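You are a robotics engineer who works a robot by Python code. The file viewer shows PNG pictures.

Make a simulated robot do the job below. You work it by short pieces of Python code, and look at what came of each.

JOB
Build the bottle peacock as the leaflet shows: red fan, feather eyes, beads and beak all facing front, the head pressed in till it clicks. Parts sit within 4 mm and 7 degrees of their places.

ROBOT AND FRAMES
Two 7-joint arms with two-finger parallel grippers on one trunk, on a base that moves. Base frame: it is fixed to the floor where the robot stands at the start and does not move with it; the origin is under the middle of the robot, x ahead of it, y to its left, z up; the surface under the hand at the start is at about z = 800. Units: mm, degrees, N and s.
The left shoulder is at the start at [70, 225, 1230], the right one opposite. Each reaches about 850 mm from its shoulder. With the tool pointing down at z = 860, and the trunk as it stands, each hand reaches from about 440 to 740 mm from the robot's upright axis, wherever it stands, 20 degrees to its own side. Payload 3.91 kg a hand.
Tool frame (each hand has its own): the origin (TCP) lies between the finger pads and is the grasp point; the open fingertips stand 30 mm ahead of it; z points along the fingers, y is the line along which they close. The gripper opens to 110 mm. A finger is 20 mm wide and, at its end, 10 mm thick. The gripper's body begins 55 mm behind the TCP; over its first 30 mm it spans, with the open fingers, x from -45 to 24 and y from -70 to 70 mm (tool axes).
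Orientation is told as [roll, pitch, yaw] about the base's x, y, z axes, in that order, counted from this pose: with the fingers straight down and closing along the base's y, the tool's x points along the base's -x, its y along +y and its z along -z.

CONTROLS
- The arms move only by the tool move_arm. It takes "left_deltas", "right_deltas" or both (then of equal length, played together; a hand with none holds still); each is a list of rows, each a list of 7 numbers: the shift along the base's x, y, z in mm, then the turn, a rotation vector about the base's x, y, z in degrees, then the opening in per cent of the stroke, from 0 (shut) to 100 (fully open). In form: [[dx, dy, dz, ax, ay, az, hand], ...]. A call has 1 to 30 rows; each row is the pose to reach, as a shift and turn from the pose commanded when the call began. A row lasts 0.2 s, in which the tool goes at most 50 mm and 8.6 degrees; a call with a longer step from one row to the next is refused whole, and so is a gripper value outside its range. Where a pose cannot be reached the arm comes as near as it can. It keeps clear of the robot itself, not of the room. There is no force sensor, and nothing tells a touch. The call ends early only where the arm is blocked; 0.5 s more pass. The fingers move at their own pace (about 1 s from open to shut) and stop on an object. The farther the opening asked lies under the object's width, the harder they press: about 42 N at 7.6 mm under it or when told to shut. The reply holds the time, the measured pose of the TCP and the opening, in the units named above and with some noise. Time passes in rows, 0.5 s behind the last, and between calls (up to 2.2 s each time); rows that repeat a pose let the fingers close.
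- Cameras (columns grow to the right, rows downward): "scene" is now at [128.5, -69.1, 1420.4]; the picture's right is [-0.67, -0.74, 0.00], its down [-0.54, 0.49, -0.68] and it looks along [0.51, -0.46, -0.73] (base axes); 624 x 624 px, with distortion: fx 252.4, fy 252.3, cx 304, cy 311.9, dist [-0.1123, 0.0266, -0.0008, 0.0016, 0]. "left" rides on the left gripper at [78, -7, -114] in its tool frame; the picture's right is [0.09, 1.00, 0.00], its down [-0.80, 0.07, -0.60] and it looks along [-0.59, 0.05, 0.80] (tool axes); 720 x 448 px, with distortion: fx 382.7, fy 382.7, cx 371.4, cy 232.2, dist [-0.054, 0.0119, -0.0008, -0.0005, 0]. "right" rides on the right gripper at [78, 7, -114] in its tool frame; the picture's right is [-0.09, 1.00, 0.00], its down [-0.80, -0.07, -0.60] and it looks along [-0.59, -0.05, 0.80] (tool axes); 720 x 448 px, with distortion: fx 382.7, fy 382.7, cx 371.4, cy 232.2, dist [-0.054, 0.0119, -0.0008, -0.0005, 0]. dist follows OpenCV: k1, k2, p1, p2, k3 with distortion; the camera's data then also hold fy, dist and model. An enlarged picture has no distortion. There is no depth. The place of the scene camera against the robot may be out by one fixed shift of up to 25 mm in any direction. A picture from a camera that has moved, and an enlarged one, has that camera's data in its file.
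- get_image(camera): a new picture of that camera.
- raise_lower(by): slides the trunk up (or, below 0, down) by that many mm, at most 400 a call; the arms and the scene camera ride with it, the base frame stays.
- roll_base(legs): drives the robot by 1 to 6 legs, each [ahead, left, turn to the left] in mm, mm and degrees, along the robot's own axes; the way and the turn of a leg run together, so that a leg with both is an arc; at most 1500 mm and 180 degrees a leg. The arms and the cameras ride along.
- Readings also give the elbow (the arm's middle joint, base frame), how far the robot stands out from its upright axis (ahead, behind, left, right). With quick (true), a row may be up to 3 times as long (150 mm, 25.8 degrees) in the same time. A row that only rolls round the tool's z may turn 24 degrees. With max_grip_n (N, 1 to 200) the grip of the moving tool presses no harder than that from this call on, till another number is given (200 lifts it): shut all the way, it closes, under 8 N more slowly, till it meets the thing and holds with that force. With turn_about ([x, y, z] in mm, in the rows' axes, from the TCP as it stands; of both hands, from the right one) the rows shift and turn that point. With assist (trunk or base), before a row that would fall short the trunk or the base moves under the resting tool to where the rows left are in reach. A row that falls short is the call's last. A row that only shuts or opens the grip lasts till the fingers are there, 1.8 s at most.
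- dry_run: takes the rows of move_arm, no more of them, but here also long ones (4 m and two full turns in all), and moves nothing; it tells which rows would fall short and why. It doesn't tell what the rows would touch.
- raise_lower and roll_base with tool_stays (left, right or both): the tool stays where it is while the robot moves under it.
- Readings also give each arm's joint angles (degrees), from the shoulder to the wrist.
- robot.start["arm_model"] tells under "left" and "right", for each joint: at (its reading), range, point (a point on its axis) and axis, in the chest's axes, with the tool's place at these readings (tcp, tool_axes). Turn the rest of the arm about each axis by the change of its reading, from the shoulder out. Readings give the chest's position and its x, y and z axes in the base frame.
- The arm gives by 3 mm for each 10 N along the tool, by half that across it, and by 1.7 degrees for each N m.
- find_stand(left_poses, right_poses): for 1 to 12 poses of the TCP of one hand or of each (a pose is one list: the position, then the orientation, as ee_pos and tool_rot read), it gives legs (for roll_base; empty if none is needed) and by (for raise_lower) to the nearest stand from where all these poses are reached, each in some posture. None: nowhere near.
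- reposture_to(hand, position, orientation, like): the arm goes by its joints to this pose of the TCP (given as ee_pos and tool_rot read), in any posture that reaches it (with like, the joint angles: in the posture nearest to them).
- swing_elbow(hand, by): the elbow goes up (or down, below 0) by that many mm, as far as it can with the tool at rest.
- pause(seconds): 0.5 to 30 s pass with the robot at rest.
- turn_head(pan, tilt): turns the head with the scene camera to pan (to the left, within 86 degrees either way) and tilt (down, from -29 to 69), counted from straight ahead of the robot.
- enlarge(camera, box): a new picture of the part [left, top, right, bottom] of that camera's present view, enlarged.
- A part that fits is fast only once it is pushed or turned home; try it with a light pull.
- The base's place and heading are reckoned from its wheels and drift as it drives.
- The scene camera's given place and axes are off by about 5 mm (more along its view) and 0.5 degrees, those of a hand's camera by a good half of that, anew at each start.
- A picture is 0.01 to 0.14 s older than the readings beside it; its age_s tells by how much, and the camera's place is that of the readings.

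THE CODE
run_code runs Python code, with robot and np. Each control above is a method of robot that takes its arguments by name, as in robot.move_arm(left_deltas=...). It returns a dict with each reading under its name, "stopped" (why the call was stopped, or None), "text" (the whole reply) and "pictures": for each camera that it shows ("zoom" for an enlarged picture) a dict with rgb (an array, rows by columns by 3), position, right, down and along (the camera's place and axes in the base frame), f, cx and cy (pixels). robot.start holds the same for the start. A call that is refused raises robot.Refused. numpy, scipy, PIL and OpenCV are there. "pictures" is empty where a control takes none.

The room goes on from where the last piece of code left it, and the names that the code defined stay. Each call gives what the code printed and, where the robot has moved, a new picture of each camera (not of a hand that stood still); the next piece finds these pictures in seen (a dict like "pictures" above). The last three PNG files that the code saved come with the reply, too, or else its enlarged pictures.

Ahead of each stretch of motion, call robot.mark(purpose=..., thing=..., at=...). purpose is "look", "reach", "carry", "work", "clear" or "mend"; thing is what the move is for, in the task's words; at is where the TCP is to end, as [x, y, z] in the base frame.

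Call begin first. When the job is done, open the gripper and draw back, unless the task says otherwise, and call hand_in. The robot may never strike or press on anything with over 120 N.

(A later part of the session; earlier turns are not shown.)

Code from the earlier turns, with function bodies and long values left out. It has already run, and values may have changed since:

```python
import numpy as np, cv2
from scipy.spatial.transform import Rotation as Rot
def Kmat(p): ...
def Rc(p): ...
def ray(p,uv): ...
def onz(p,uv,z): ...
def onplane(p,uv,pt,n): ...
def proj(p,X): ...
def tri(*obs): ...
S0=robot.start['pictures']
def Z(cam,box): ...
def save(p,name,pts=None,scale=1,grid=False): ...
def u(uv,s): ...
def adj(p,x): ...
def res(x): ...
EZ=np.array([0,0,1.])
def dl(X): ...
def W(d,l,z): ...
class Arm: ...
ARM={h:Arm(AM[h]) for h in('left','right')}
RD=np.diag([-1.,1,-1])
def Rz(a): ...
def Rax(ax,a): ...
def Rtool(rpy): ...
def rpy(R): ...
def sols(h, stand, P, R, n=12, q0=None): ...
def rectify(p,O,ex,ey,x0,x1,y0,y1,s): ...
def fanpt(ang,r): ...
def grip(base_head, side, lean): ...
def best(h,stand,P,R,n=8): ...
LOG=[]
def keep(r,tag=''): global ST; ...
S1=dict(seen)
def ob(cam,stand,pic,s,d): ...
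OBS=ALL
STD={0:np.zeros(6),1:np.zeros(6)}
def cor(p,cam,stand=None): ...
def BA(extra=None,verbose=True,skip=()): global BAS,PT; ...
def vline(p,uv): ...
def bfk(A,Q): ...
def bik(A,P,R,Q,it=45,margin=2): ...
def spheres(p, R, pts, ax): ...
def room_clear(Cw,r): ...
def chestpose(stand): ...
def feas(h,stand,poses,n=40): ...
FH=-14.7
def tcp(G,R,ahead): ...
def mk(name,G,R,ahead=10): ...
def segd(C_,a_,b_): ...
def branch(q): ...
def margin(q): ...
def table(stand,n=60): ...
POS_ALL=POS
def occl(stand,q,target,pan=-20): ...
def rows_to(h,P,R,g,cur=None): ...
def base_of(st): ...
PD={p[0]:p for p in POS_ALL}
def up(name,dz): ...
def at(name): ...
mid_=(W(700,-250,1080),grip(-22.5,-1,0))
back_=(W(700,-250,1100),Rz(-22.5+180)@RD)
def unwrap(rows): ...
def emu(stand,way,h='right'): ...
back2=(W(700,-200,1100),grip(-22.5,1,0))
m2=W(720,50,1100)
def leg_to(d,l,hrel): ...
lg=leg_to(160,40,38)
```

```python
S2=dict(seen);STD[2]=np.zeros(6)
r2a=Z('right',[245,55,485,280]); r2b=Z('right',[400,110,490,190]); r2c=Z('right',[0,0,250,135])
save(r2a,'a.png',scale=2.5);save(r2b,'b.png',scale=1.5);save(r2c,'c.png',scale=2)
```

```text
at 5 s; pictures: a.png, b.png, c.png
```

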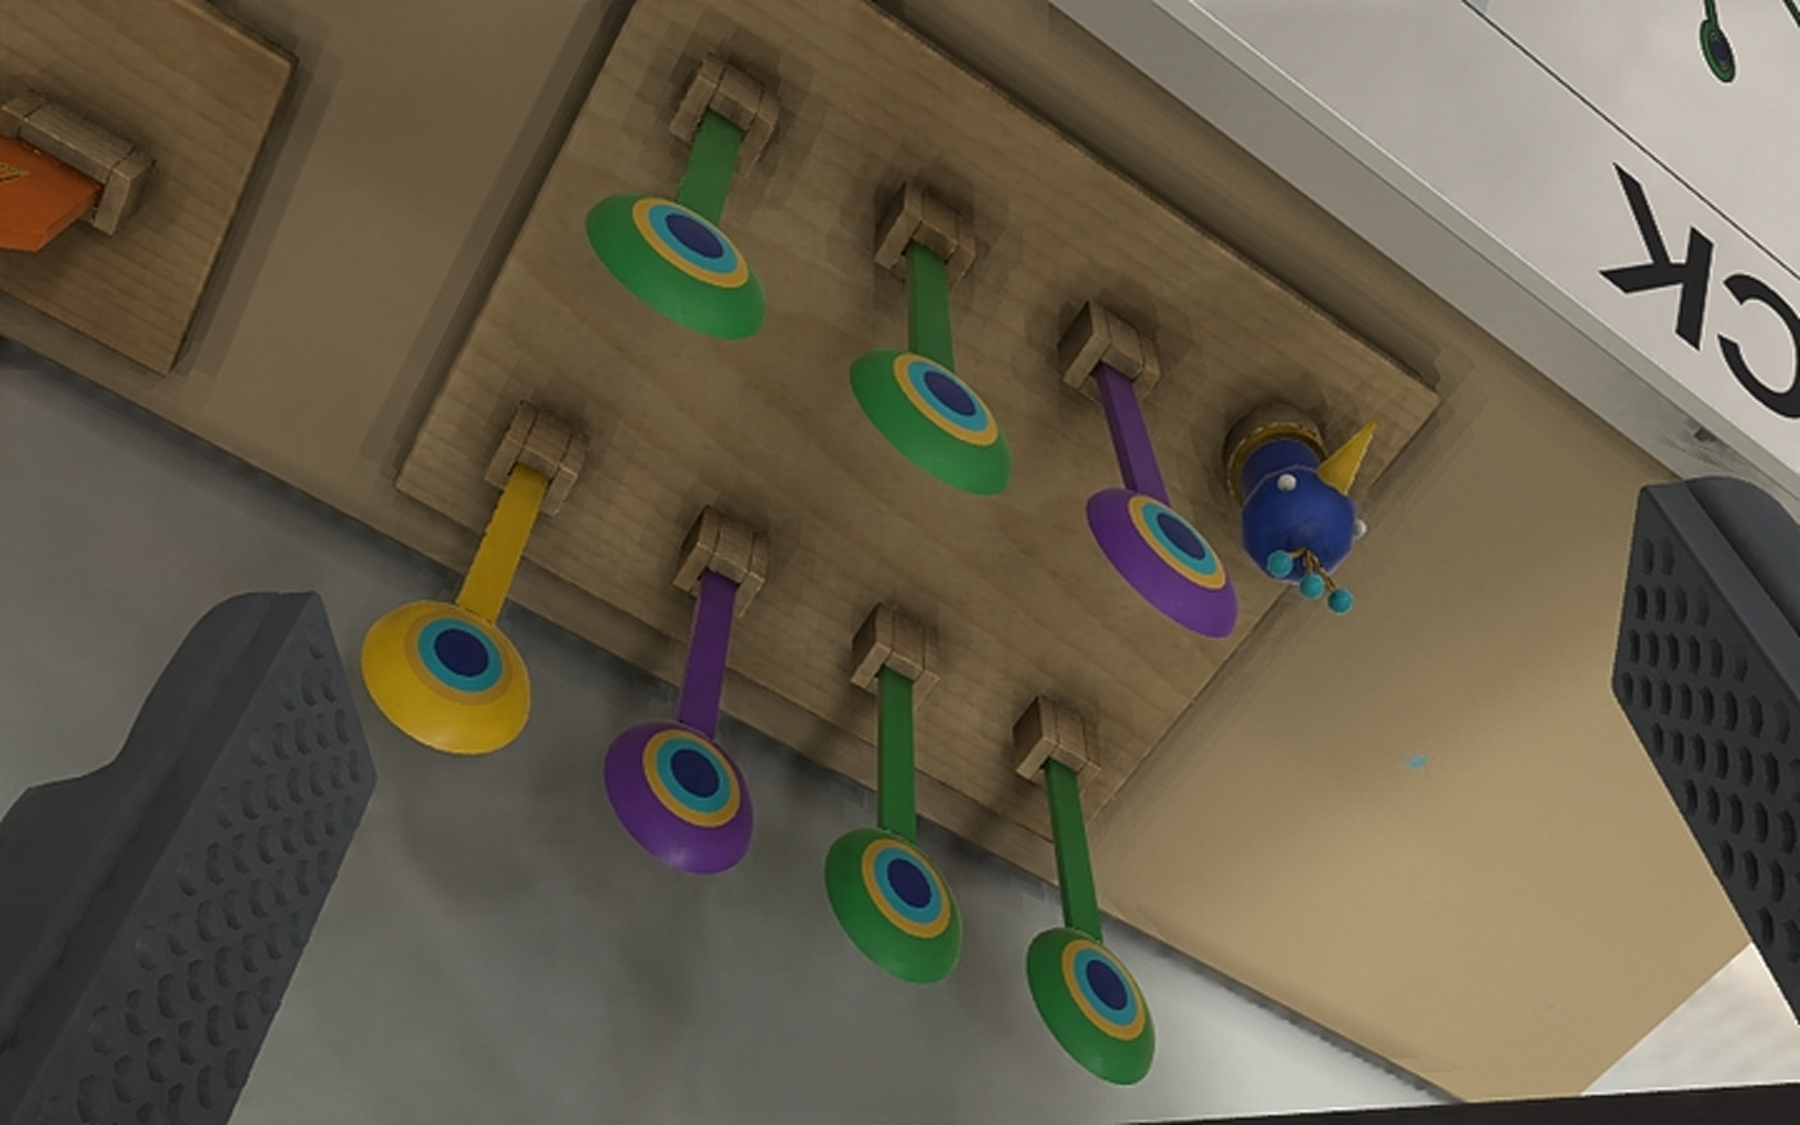

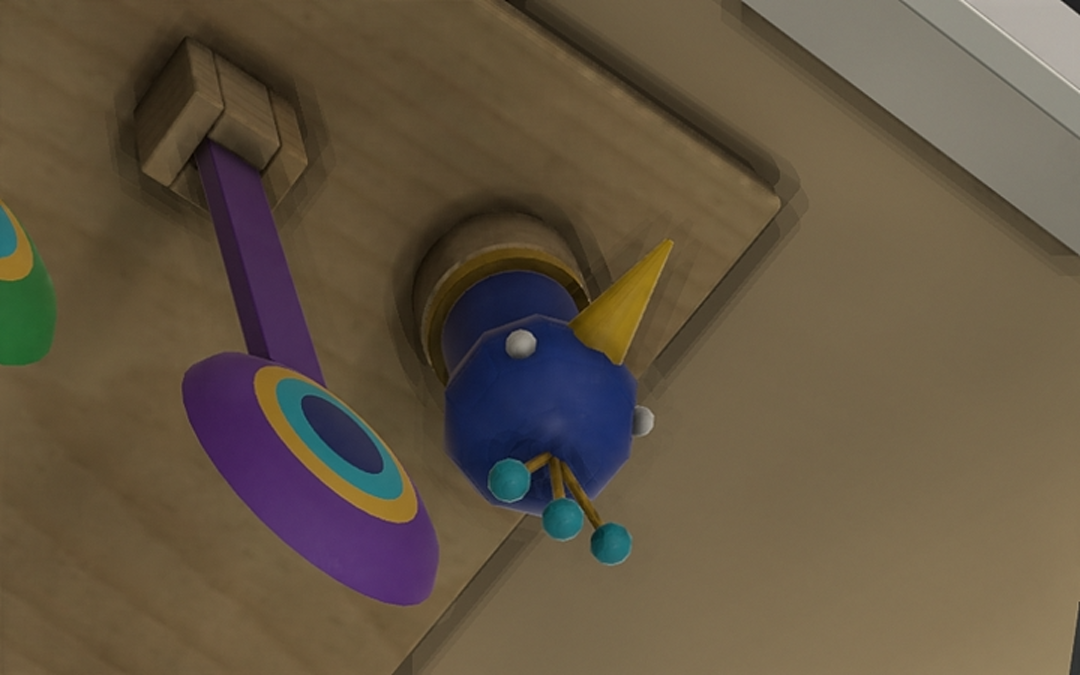

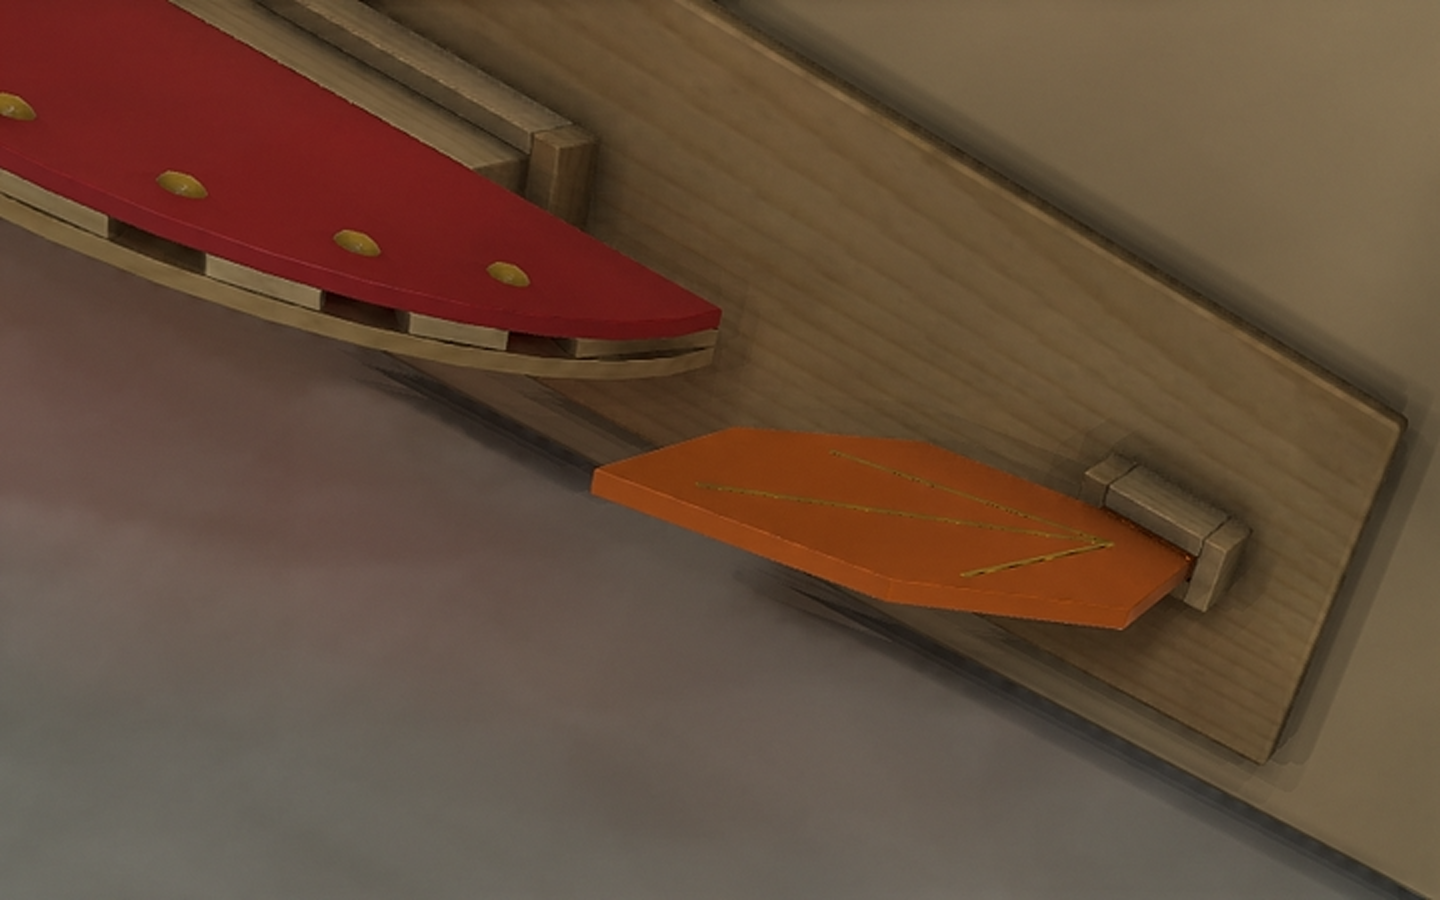

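```python
s2a=Z('scene',[265,265,365,365]); s2b=Z('scene',[385,270,490,375]); l2a=Z('left',[0,150,160,280])
save(s2a,'a.png',scale=2);save(s2b,'b.png',scale=2);save(l2a,'c.png',scale=1.5)
```

```text
at 5 s; pictures: a.png, b.png, c.png
```

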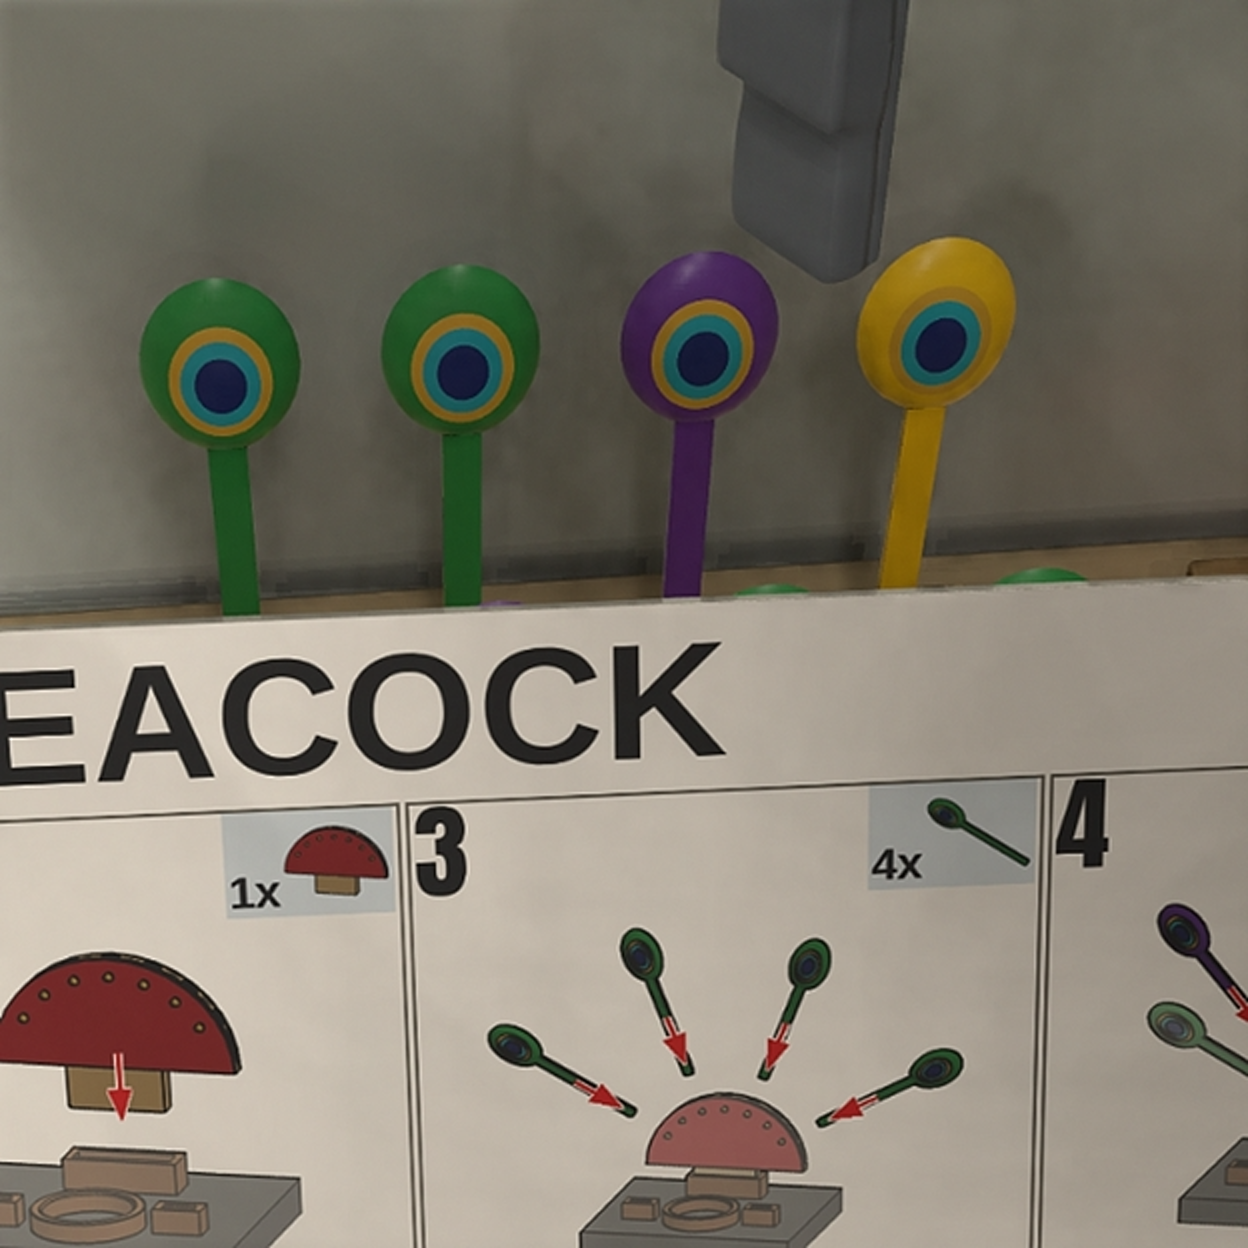

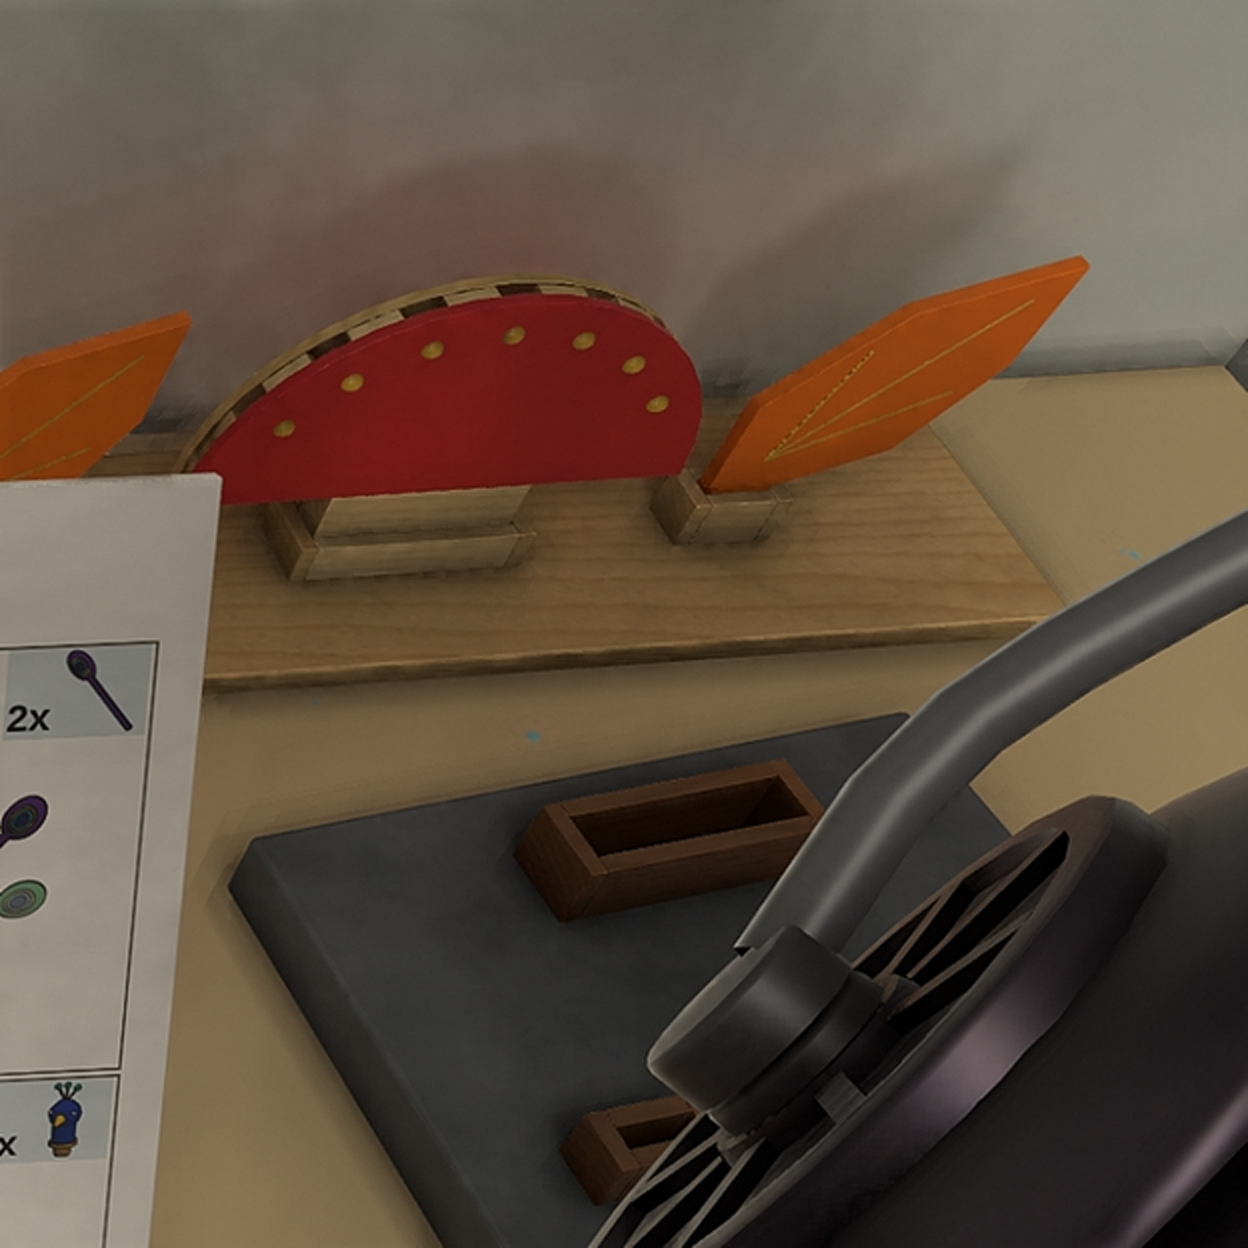

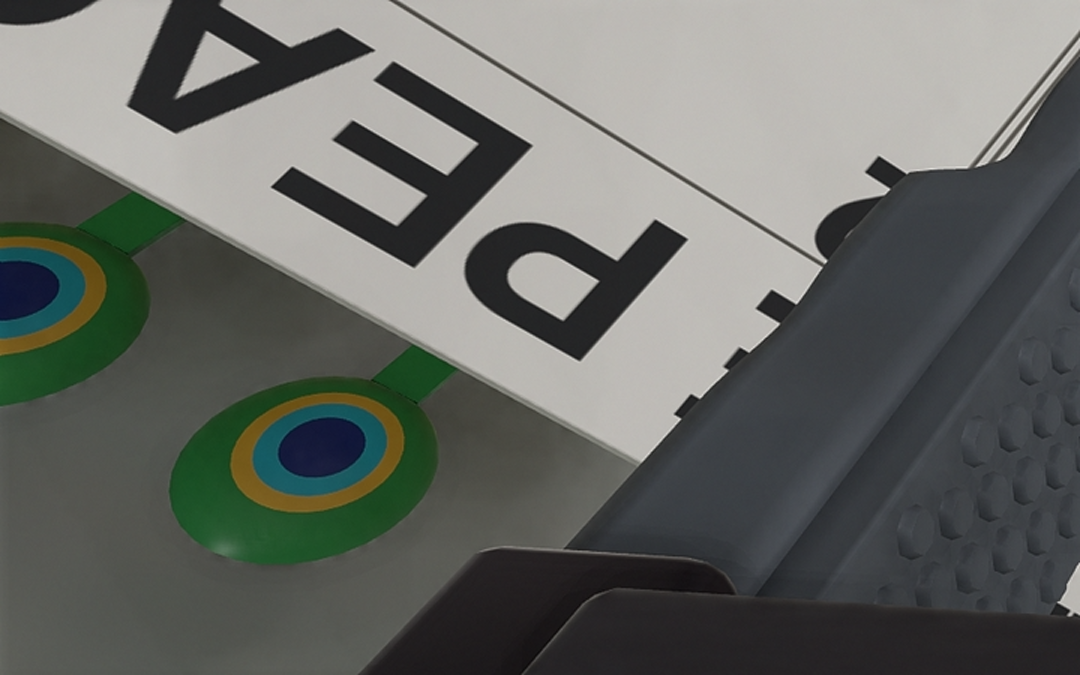

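```python
def blob(pic,uv,kind,rad=60):
    im=pic['rgb'].astype(float);R_,G_,B_=im[...,0],im[...,1],im[...,2]
    if kind=='eye': m=(B_>G_*1.25)&(B_>R_*1.25)&(G_<70)
    elif kind=='gold': m=(G_>R_*0.52)&(R_>B_*1.5)&(G_>45)
    elif kind=='teal': m=(G_>R_*1.5)&(G_>B_*0.75)&(B_>R_*1.5)
    n_,lab=cv2.connectedComponents(m.astype(np.uint8));k=lab[int(round(uv[1])),int(round(uv[0]))]
    if k==0:
        ys,xs=np.nonzero(lab);i=np.argmin((xs-uv[0])**2+(ys-uv[1])**2);k=lab[ys[i],xs[i]]
    from scipy.ndimage import binary_fill_holes
    ys,xs=np.nonzero(binary_fill_holes(lab==k));c_=(xs.mean(),ys.mean())
    if np.hypot(c_[0]-uv[0],c_[1]-uv[1])>3 or max(np.ptp(xs),np.ptp(ys))>2*rad: print('blob?',uv,c_,len(xs));return uv
    return c_
def obb(cam,stand,pic,s,kind,d):
    ob(cam,stand,pic,1,{k:blob(pic,u(v,s),kind) for k,v in d.items()})
obb('right',2,r2a,2.5,'eye',dict(eG1_f=(694,235),eG2_f=(949,393),eP_f=(1180,535),eY_b=(461,652),eP_b=(694,772),eG1_b=(908,882),eG2_b=(1104,984)))
ob('right',2,r2a,2.5,dict(r1FL=(296,64),r1BL=(166,375),r2BR=(397,487),r2FL=(1440,400),speck2=(1417,762),K1=(1615,163),K2=(1601,271),K3=(1714,238)))
obb('right',2,r2c,2,'gold',dict(d20=(182,185),d40=(357,243),d60=(508,274)))
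ob('right',2,r2c,2,dict(fanL=(721,311),lwV=(1112,545),lwTip=(596,467),r1FL=(1403,424),r1BL=(1268,763)))
obb('scene',2,s2a,2,'eye',dict(eG2_b=(221,386),eG1_b=(463,372),eP_b=(703,358),eY_b=(941,344)))
ob('scene',2,s2a,2,dict(K1=(726,754),K2=(722,642),K3=(612,646),E1=(77,668),E2=(85,780),A1=(150,666)))
OBS=[o for o in OBS if o[0] not in('K3','A1')]
obb('scene',2,s2b,2,'gold',dict(d60=(283,429),d40=(351,382),d20=(432,350),d0=(514,336),dm20=(584,341),dm40=(634,365),dm60=(657,404)))
ob('scene',2,s2b,2,dict(speck=(533,737),pBL=(252,840),fsBL=(546,805),fsBR=(785,760),fiBL=(570,816),fiFL=(601,857),fiBR=(777,777),fanR=(681,475),rwV=(766,460),rwTip=(1089,266),lwTip=(190,321),leafTR=(221,476)))
obb('left',2,l2a,1.5,'eye',dict(eG2_b=(321,447)))
ob('left',2,l2a,1.5,dict(E1=(271,187),E2=(374,81)))
CUR=2;REF=2;STD={0:np.zeros(6),1:np.zeros(6),2:np.zeros(6)}
BA()
for k,v in PT.items(): print(k,dl(v),end='; ')
```

```text
{'scene': array([-0.54, -4.47,  4.86, -0.51,  0.29,  0.28]), 'left': array([ 1.57, -0.69, -0.22, -0.21,  0.14, -0.07]), 'right': array([-0.62,  0.17, -0.33,  0.11, -0.4 , -0.12]), 'shift': array([ 0.86, 12.24, -3.02])} {0: array([ 3.56, -1.66, -0.42,  0.03,  0.02, -0.01]), 1: array([ 2.06,  3.44,  0.09, -0.02,  0.02, -0.16]), 2: array([0., 0., 0., 0., 0., 0.])} rms 0.4243098107782883
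worst [('pFL', 'right', 0, 2.5), ('E2', 'scene', 2, 1.6), ('pFL', 'scene', 1, 1.3), ('r1FR', 'right', 0, 1.1), ('fanL', 'scene', 0, 0.9), ('rwV', 'scene', 0, 0.9), ('leafBR', 'right', 0, 0.8), ('fsFL', 'scene', 1, 0.8)]
fsFR [ 674.98 -394.98  850.44]; fsFL [ 665.25 -325.84  851.31]; fsBL [ 687.48 -322.84  850.43]; fsBR [ 696.52 -392.11  850.47]; fiFR [ 679.17 -389.56  849.89]; fiFL [ 670.79 -329.73  850.67]; fiBL [ 683.77 -327.96  850.02]; fiBR [ 692.25 -388.24  849.64]; lwFR [ 591.67 -327.96  845.12]; lwFL [ 587.29 -298.38  846.27]; lwBL [ 602.79 -296.34  845.63]; lwBR [ 606.87 -325.73  845.42]; rwFR [ 606.14 -441.18  846.31]; rwFL [ 601.98 -411.2   847.77]; rwBL [ 617.28 -409.86  846.7 ]; rwBR [ 621.38 -439.52  846.37]; pFR [ 569.54 -471.94  829.48]; pFL [ 543.67 -277.91  827.27]; pBR [ 723.96 -452.16  828.66]; speck [ 742.71 -363.    804.07]; pBL [ 699.16 -257.16  826.98]; btop [ 492.58 -340.57  954.43]; d60 [ 803.95 -290.83  873.48]; d40 [ 803.6  -304.44  890.78]; d20 [ 803.57 -323.31  901.68]; d0 [ 803.25 -344.57  905.91]; dm20 [ 803.5  -366.22  901.98]; dm40 [ 803.72 -384.9   890.95]; dm60 [ 803.7  -399.17  874.06]; fanL [ 804.74 -271.11  842.24]; fanR [ 803.6  -419.18  843.75]; rwV [ 806.59 -447.22  844.21]; lwV [ 809.07 -194.48  840.79]; rwTip [ 807.81 -506.74  914.62]; r1FR [ 765.91 -532.87  811.09]; eP_b [808.4  -13.52 938.86]; eG1_f [708.45 -66.77 939.61]; leafBR [ 655.36 -146.56  808.02]; eG2_b [809.49  93.85 938.25]; eG1_b [809.78  40.2  937.55]; eY_b [809.18 -67.39 937.63]; leaf0 [ 468.14 -140.61  805.56]; leaf1 [ 471.76 -131.65  812.31]; leaf2 [475.38 -74.43 815.48]; leaf3 [477.38  10.64 816.18]; leaf4 [509.13 -75.34 874.61]; leaf5 [481.58 279.27 802.6 ]; leaf6 [485.48 270.47 807.3 ]; K1 [ 608.11   15.49 1044.53]; K2 [ 616.99   15.72 1060.58]; lwTip [ 806.33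 -252.5   915.62]; E1 [ 619.06  113.81 1060.98]; E2 [ 608.55  114.31 1050.2 ];
at 5 s; pictures: none, as the robot has not moved
```

```python
OBS=[o for o in OBS if o[0] not in('E2',) and not(o[0]=='pFL')]
from scipy.spatial.transform import Slerp
from scipy.interpolate import PchipInterpolator
def pose(st=None,h='right'):
    st=st or ST;return np.array(st[h+'_ee_pos'],float),Rtool(st[h+'_tool_rot'])
GR={'right':100.,'left':100.}
def path(way,h='right',v=45,w=8.0,start=None,ease=True,g0=None):
    # way: list of (P,R,g); returns absolute poses per row
    P0,R0=start or pose(h=h);Ps=[P0]+[np.array(x[0],float) for x in way];Rs=[R0]+[x[1] for x in way];gs=[GR[h] if g0 is None else g0]+[x[2] for x in way]
    seg=[max(np.linalg.norm(Ps[i+1]-Ps[i])/v,np.degrees(Rot.from_matrix(Rs[i+1]@Rs[i].T).magnitude())/w,.05) for i in range(len(way))]
    T=np.r_[0,np.cumsum(seg)];sl=Slerp(T,Rot.from_matrix(np.array(Rs)))
    # polyline with rounded corners
    tt=np.linspace(0,T[-1],600);PP=np.stack([np.interp(tt,T,np.array(Ps)[:,k]) for k in range(3)],1)
    n_=int(np.ceil(T[-1]))+(1 if ease and T[-1]>1.0 else 0)
    while True:
        if ease and n_>=3:
            sp=np.ones(n_);sp[0]=.55;sp[-1]=.45
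        else: sp=np.ones(n_)
        ts=np.cumsum(sp)/sp.sum()*T[-1];ts[-1]=T[-1]
        out=[(np.array([np.interp(t,tt,PP[:,k]) for k in range(3)]),sl(min(t,T[-1])).as_matrix(),float(np.interp(t,T,gs))) for t in ts]
        pp=[P0]+[o[0] for o in out];rr=[R0]+[o[1] for o in out]
        if max(np.linalg.norm(np.diff(pp,axis=0),axis=1))<=49.5 and max(np.degrees(Rot.from_matrix(rr[i+1]@rr[i].T).magnitude()) for i in range(n_))<=8.5:break
        n_+=1
    return out
def to_rows(out,h='right',start=None):
    P0,R0=start or pose(h=h)
    return unwrap([[*map(float,P-P0),*map(float,np.degrees(Rot.from_matrix(R@R0.T).as_rotvec())),float(g)] for P,R,g in out])
LEAF=np.array([[468,804],[622,1072],[657,804.]]);BACKW=878;SIDEW=-661
def room_clear(Cw,r):
    D=dl(Cw);out={}
    out['back']=(BACKW-D[...,0]-r).min(-1);out['side']=(D[...,1]-SIDEW-r).min(-1)
    q=D[...,[0,2]];ds=[]
    for i in range(2):
        a_,b_=LEAF[i],LEAF[i+1];t=np.clip(((q-a_)@(b_-a_))/((b_-a_)@(b_-a_)),0,1);ds.append(np.linalg.norm(q-(a_+t[...,None]*(b_-a_)),axis=-1))
    inside=(q[...,1]<np.interp(q[...,0],LEAF[:,0],LEAF[:,1],left=0,right=0))
    d2=np.where(inside,0,np.minimum(*ds));dy=np.maximum(np.maximum(-146-D[...,1],D[...,1]-280),0)
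    out['leaf']=(np.hypot(d2,dy)-r).min(-1)
    out['table']=np.where(D[...,0]>438-r,D[...,2]-804-r,999).min(-1)
    return out
def check(out,h='right'):
    Rch=np.array(ST['chest axes']).T;u_,_,vt=np.linalg.svd(Rch);Rch=u_@vt;c=np.array(ST['chest position']);A=ARM[h];q=np.array(ST[h+'_joint angles']);res={}
    for i,(P,R,g) in enumerate(out):
        q,e=A.ik(Rch.T@(P-c),Rch.T@R,q,margin=1)
        p,Rr,pts,ax=bfk(A,q[None]);Cs,r=spheres(p,Rr,pts,ax);Cs=Cs@Rch.T+c
        hw=g*.55+14;F_=np.array([P+R@np.array([x,y*hw,z]) for x in(-11,11) for y in(-1,1) for z in(30,0,-30,-60)])
        cl=room_clear(np.concatenate([Cs,F_[None]],1),np.r_[r,np.zeros(len(F_))])
        for k,v in cl.items():
            if k not in res or v[0]<res[k][0]:res[k]=(round(float(v[0])),i)
    return res,q.round(0),round(float(e),1)
def go(way,h='right',v=45,w=8.0,tag='',run=True,ease=True,extra=(),minclear=5,**kw):
    out=path(way,h,v,w,ease=ease)+list(extra);rows=to_rows(out,h)
    ck=check(out,h);print(len(rows),'rows',ck)
    txt=robot.dry_run(**{h+'_deltas':rows[:30]})['text']
    if not txt.startswith('every row'):print('DRY',txt);return None
    if min(x[0] for x in ck[0].values())<minclear:print('too close; not run');return None
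    if not run:return None
    assert len(rows)<=30
    r=robot.move_arm(**{h+'_deltas':rows},**kw);GR[h]=rows[-1][6];keep1(r,tag,h)
    P,R=pose(r,h);print('   miss',P-out[-1][0],np.degrees(Rot.from_matrix(R@out[-1][1].T).as_rotvec()))
    return r
def keep1(r,tag='',h='right'):
    global ST;ST=r;LOG.append((tag,{k:v for k,v in r.items() if k!='pictures'}))
    print(tag,'stopped:',r.get('stopped'),'t',r['time'],'dl',dl(r[h+'_ee_pos']),r[h+'_tool_rot'],'gap',r[h+'_finger_gap'],'q',r[h+'_joint angles'],'elbow',dl(r[h+'_elbow']).round(0),'chest z',r['chest position'][2])
def mark(purpose,thing,P): robot.mark(purpose=purpose,thing=thing,at=[round(float(x),1) for x in P])
mark('reach','red fan',W(810,-345,906))
r=go([(W(690,-180,1140),Rz(32)@RD,70),(W(735,-335,1060),Rz(48)@RD,35)],tag='fan1')
```

```text
9 rows ({'back': (82, 8), 'side': (222, 8), 'leaf': (44, 3), 'table': (226, 8)}, array([ 26., 128., -52.,  93., -69.,  33.,  41.]), 0.0)
fan1 stopped: None t 7.6 dl [ 733.82 -330.97 1060.4 ] [0.2, -0.1, 47.8] gap 39.0 q [21.3, 133.0, -52.9, 96.5, -60.4, 36.6, 45.9] elbow [ 444. -311. 1416.] chest z 1229.7
   miss [0.45 4.17 0.4 ] [ 0.21  0.08 -0.2 ]
at 8 s; pictures: scene, right
```

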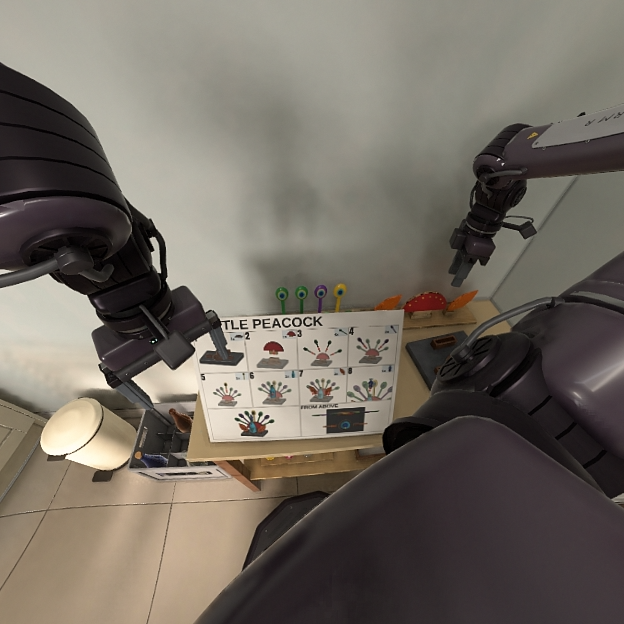

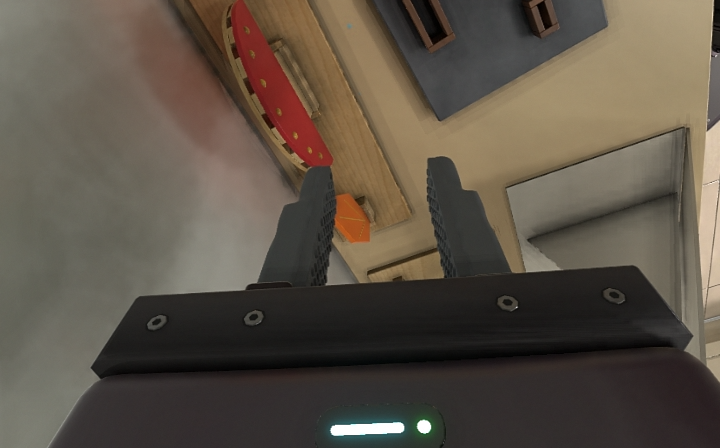

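```python
r3a=Z('right',[195,0,375,180]);r3b=Z('right',[370,0,620,130]);
rr=robot.get_image(camera='right');print(rr.keys());print(rr['text'][:900])
print(r['pictures']['right']['position'] if 'right' in r['pictures'] else None,seen['right']['position'],r3a['position'],r3b['position'],r3a['age_s'])
save(r3a,'a.png',scale=2);save(r3b,'b.png',scale=2)
```

```text
dict_keys(['stopped', 'text', 'taken', 'pictures'])
taken
None [ 494.  -640.3 1173.1] [ 494.  -640.3 1173.1] [ 494.  -640.3 1173.1] 0.093
at 8 s; pictures: a.png, b.png
```

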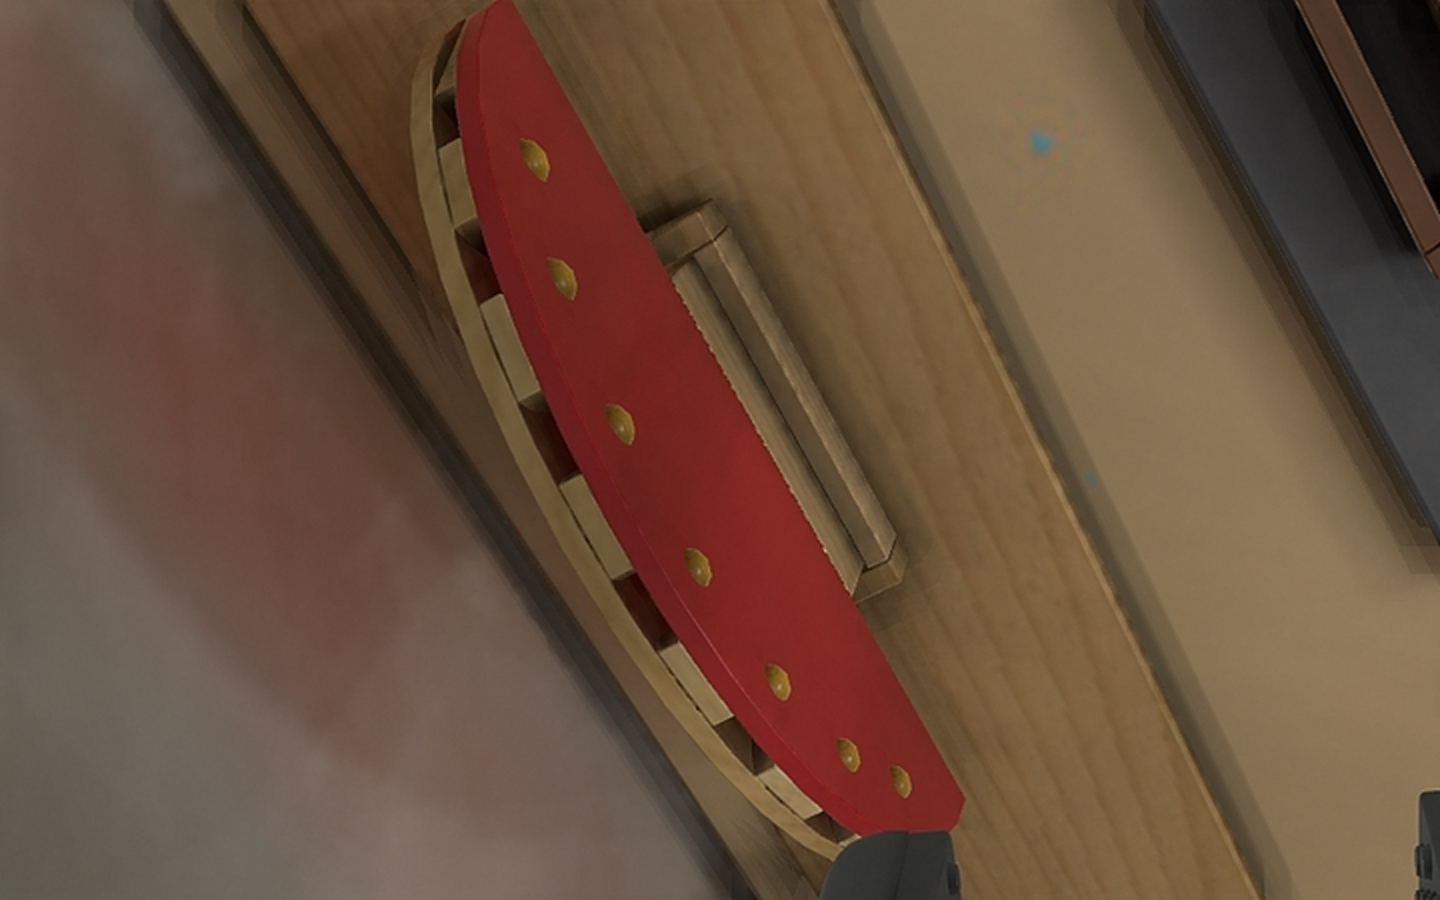

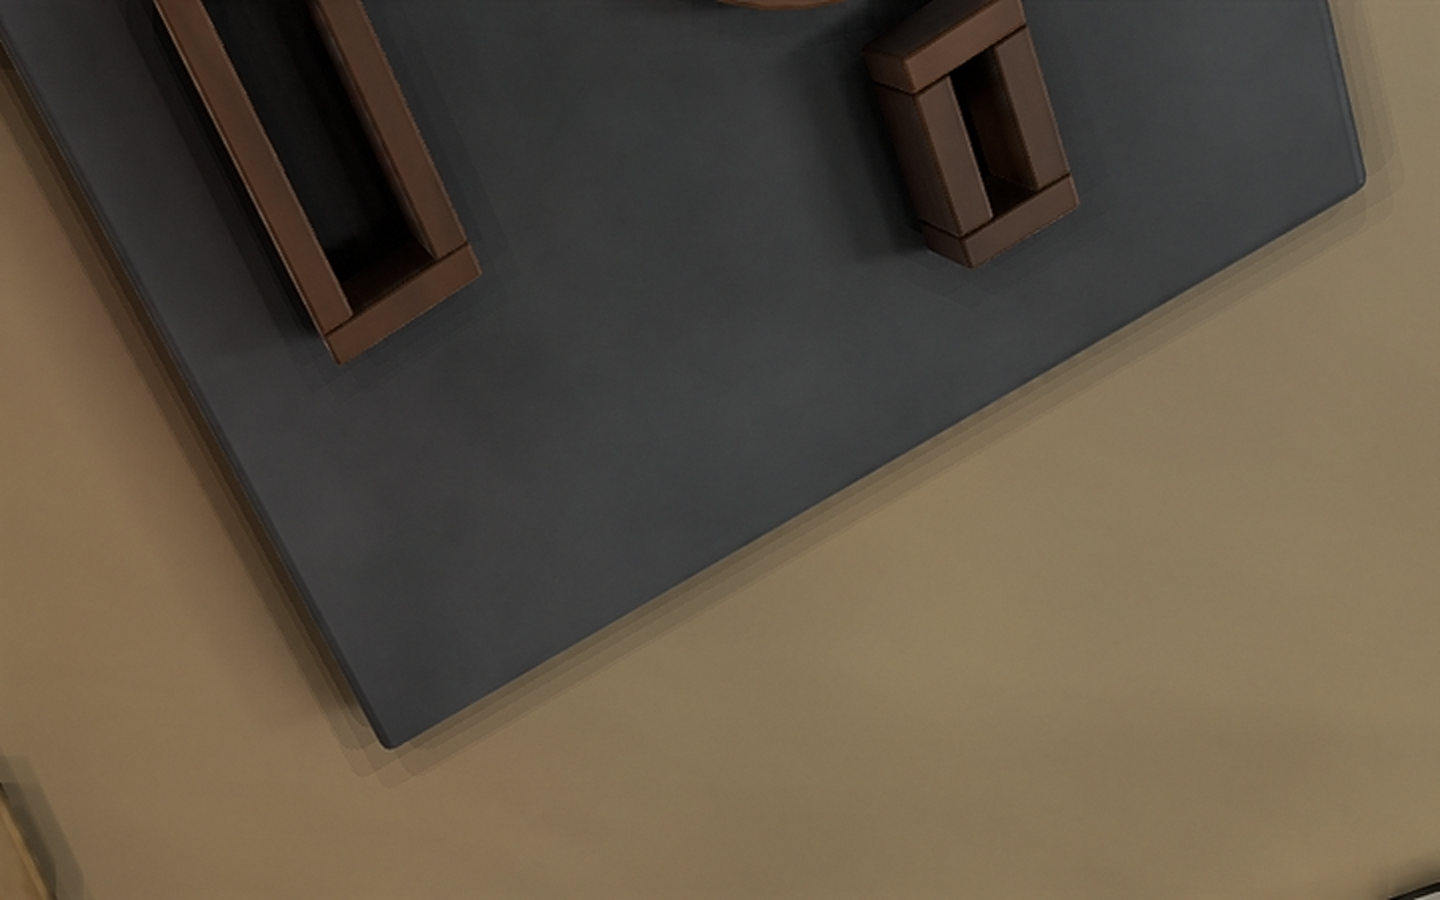

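```python
print([ (t_,l_['robot x, y, heading'],l_['chest position'],l_['chest axes'][2],l_['left_ee_pos']) for t_,l_ in LOG])
for st_,S_ in ((robot.start,S0),(LOG[0][1],S1),(LOG[1][1],S2),(ST,seen)):
    P_,R_=pose(st_);c_=S_['right'];print(R_.T@(c_['position']-P_),(R_.T@Rc(c_)).round(4).tolist())
obb('right',2,r3a,2,'gold',dict(dm60=(535,160),dm40=(562,279),dm20=(621,424),d0=(698,567),d20=(778,682),d40=(848,754),d60=(900,781)))
ob('right',2,r3a,2,dict(speck=(1041,143),fanL=(965,801)))
ob('right',2,r3b,2,dict(fsBL=(340,364),fsFL=(481,272),fiBL=(353,316),fiFL=(438,261),lwBL=(972,267),lwFL=(1079,205),lwBR=(903,59),pBL=(388,746)))
BA()
def show(*ks): print('; '.join('%s %s'%(k,dl(PT[k])) for k in ks if k in PT))
show(*PT)
```

```text
[('roll1', [124.0, -116.9, -22.3], [125.5, -118.3, 1229.5], [0.0024, -0.0035, 1.0], [448.1, -303.4, 1122.9]), ('roll2', [163.0, -24.2, 15.0], [167.0, -20.4, 1228.7], [0.0034, -0.0004, 1.0], [536.0, 26.8, 1123.0]), ('fan1', [163.0, -24.2, 15.0], [165.9, -22.5, 1229.7], [0.0033, -0.002, 1.0], [535.8, 24.9, 1122.9])]
[  77.4     7.   -114.15] [[-0.0881, -0.8013, -0.5918], [0.9961, -0.0709, -0.0523], [-0.0001, -0.5941, 0.8044]]
[  77.66    7.73 -114.2 ] [[-0.0879, -0.8002, -0.5933], [0.9961, -0.0705, -0.0524], [0.0001, -0.5956, 0.8033]]
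[  76.31    7.   -114.35] [[-0.0881, -0.8016, -0.5913], [0.9961, -0.0712, -0.0519], [-0.0005, -0.5936, 0.8048]]
[  78.07    6.77 -112.81] [[-0.0874, -0.8001, -0.5934], [0.9962, -0.0697, -0.0527], [0.0008, -0.5958, 0.8032]]
{'scene': array([ 0.35, -2.4 ,  2.7 , -0.66,  0.24,  0.45]), 'left': array([ 3.99, -0.38, -0.5 , -0.01,  0.28,  0.18]), 'right': array([-2.79, -1.08, -0.76,  0.3 , -0.12,  0.1 ]), 'shift': array([ 0.95, 12.78, -2.39])} {0: array([ 1.21, -2.21, -0.6 ,  0.02,  0.04, -0.04]), 1: array([-2.13, -0.22, -1.34,  0.03,  0.08, -0.1 ]), 2: array([0., 0., 0., 0., 0., 0.])} rms 0.362608279489559
worst [('leafBR', 'right', 0, 1.1), ('fsFL', 'scene', 1, 1.0), ('pFR', 'right', 0, 0.9), ('rwV', 'scene', 0, 0.9), ('eG2_b', 'scene', 2, 0.9), ('dm40', 'scene', 0, 0.8), ('lwFL', 'scene', 1, 0.8), ('pBL', 'scene', 0, 0.8)]
fsFR [ 673.82 -398.89  842.96]; fsFL [ 664.64 -329.12  843.42]; fsBL [ 686.61 -326.09  843.13]; fsBR [ 695.39 -395.97  843.14]; fiFR [ 678.03 -393.41  842.43]; fiFL [ 669.74 -332.99  843.42]; fiBL [ 682.8  -331.21  842.78]; fiBR [ 691.09 -392.07  842.29]; lwFR [ 589.75 -331.17  838.19]; lwFL [ 585.75 -301.22  838.96]; lwBL [ 600.98 -299.27  838.84]; lwBR [ 604.98 -328.89  838.67]; rwFR [ 604.37 -445.55  838.66]; rwFL [ 600.18 -415.29  840.3 ]; rwBL [ 615.61 -413.92  839.2 ]; rwBR [ 619.74 -443.87  838.7 ]; pFR [ 567.27 -476.57  821.5 ]; pBR [ 722.95 -456.43  820.71]; speck [ 741.73 -366.38  796.57]; pBL [ 698.37 -260.05  819.31]; btop [ 490.22 -344.47  947.85]; d60 [ 803.25 -293.85  867.16]; d40 [ 803.25 -307.87  884.12]; d20 [ 803.15 -326.9   895.18]; d0 [ 803.   -348.45  899.05]; dm20 [ 802.97 -370.04  895.35]; dm40 [ 803.09 -388.96  884.1 ]; dm60 [ 803.05 -403.17  867.15]; fanL [ 803.79 -273.72  836.12]; fanR [ 802.89 -423.17  836.53]; rwV [ 805.79 -451.41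  836.95]; lwV [ 808.51 -196.6   834.51]; rwTip [ 806.27 -510.86  908.57]; r1FR [ 764.35 -537.42  803.49]; eP_b [808.55 -14.05 933.99]; eG1_f [707.64 -67.95 935.22]; leafBR [ 654.11 -147.01  800.74]; eG2_b [810.03  94.27 933.31]; eG1_b [810.05  40.2  932.7 ]; eY_b [809.6  -68.48 932.14]; leaf0 [ 464.22 -141.    800.32]; leaf1 [ 467.91 -131.99  807.14]; leaf2 [471.64 -74.24 810.61]; leaf3 [473.72  11.59 811.87]; leaf4 [506.05 -75.42 869.91]; leaf5 [477.75 281.42 800.73]; leaf6 [481.7  272.6  805.34]; K1 [ 606.91   15.33 1040.82]; K2 [ 616.02   15.53 1056.95]; lwTip [ 806.79 -255.81  908.82]; E1 [ 618.41  114.64 1058.1 ]
at 8 s; pictures: none, as the robot has not moved
```

```python
g3a=Z('right',[290,140,470,252]);g3b=Z('right',[130,280,290,360]);g3c=Z('right',[480,270,640,350])
save(g3a,'a.png',scale=2);save(g3b,'b.png',scale=1.5);save(g3c,'c.png',scale=1.5)
```

```text
at 8 s; pictures: a.png, b.png, c.png
```

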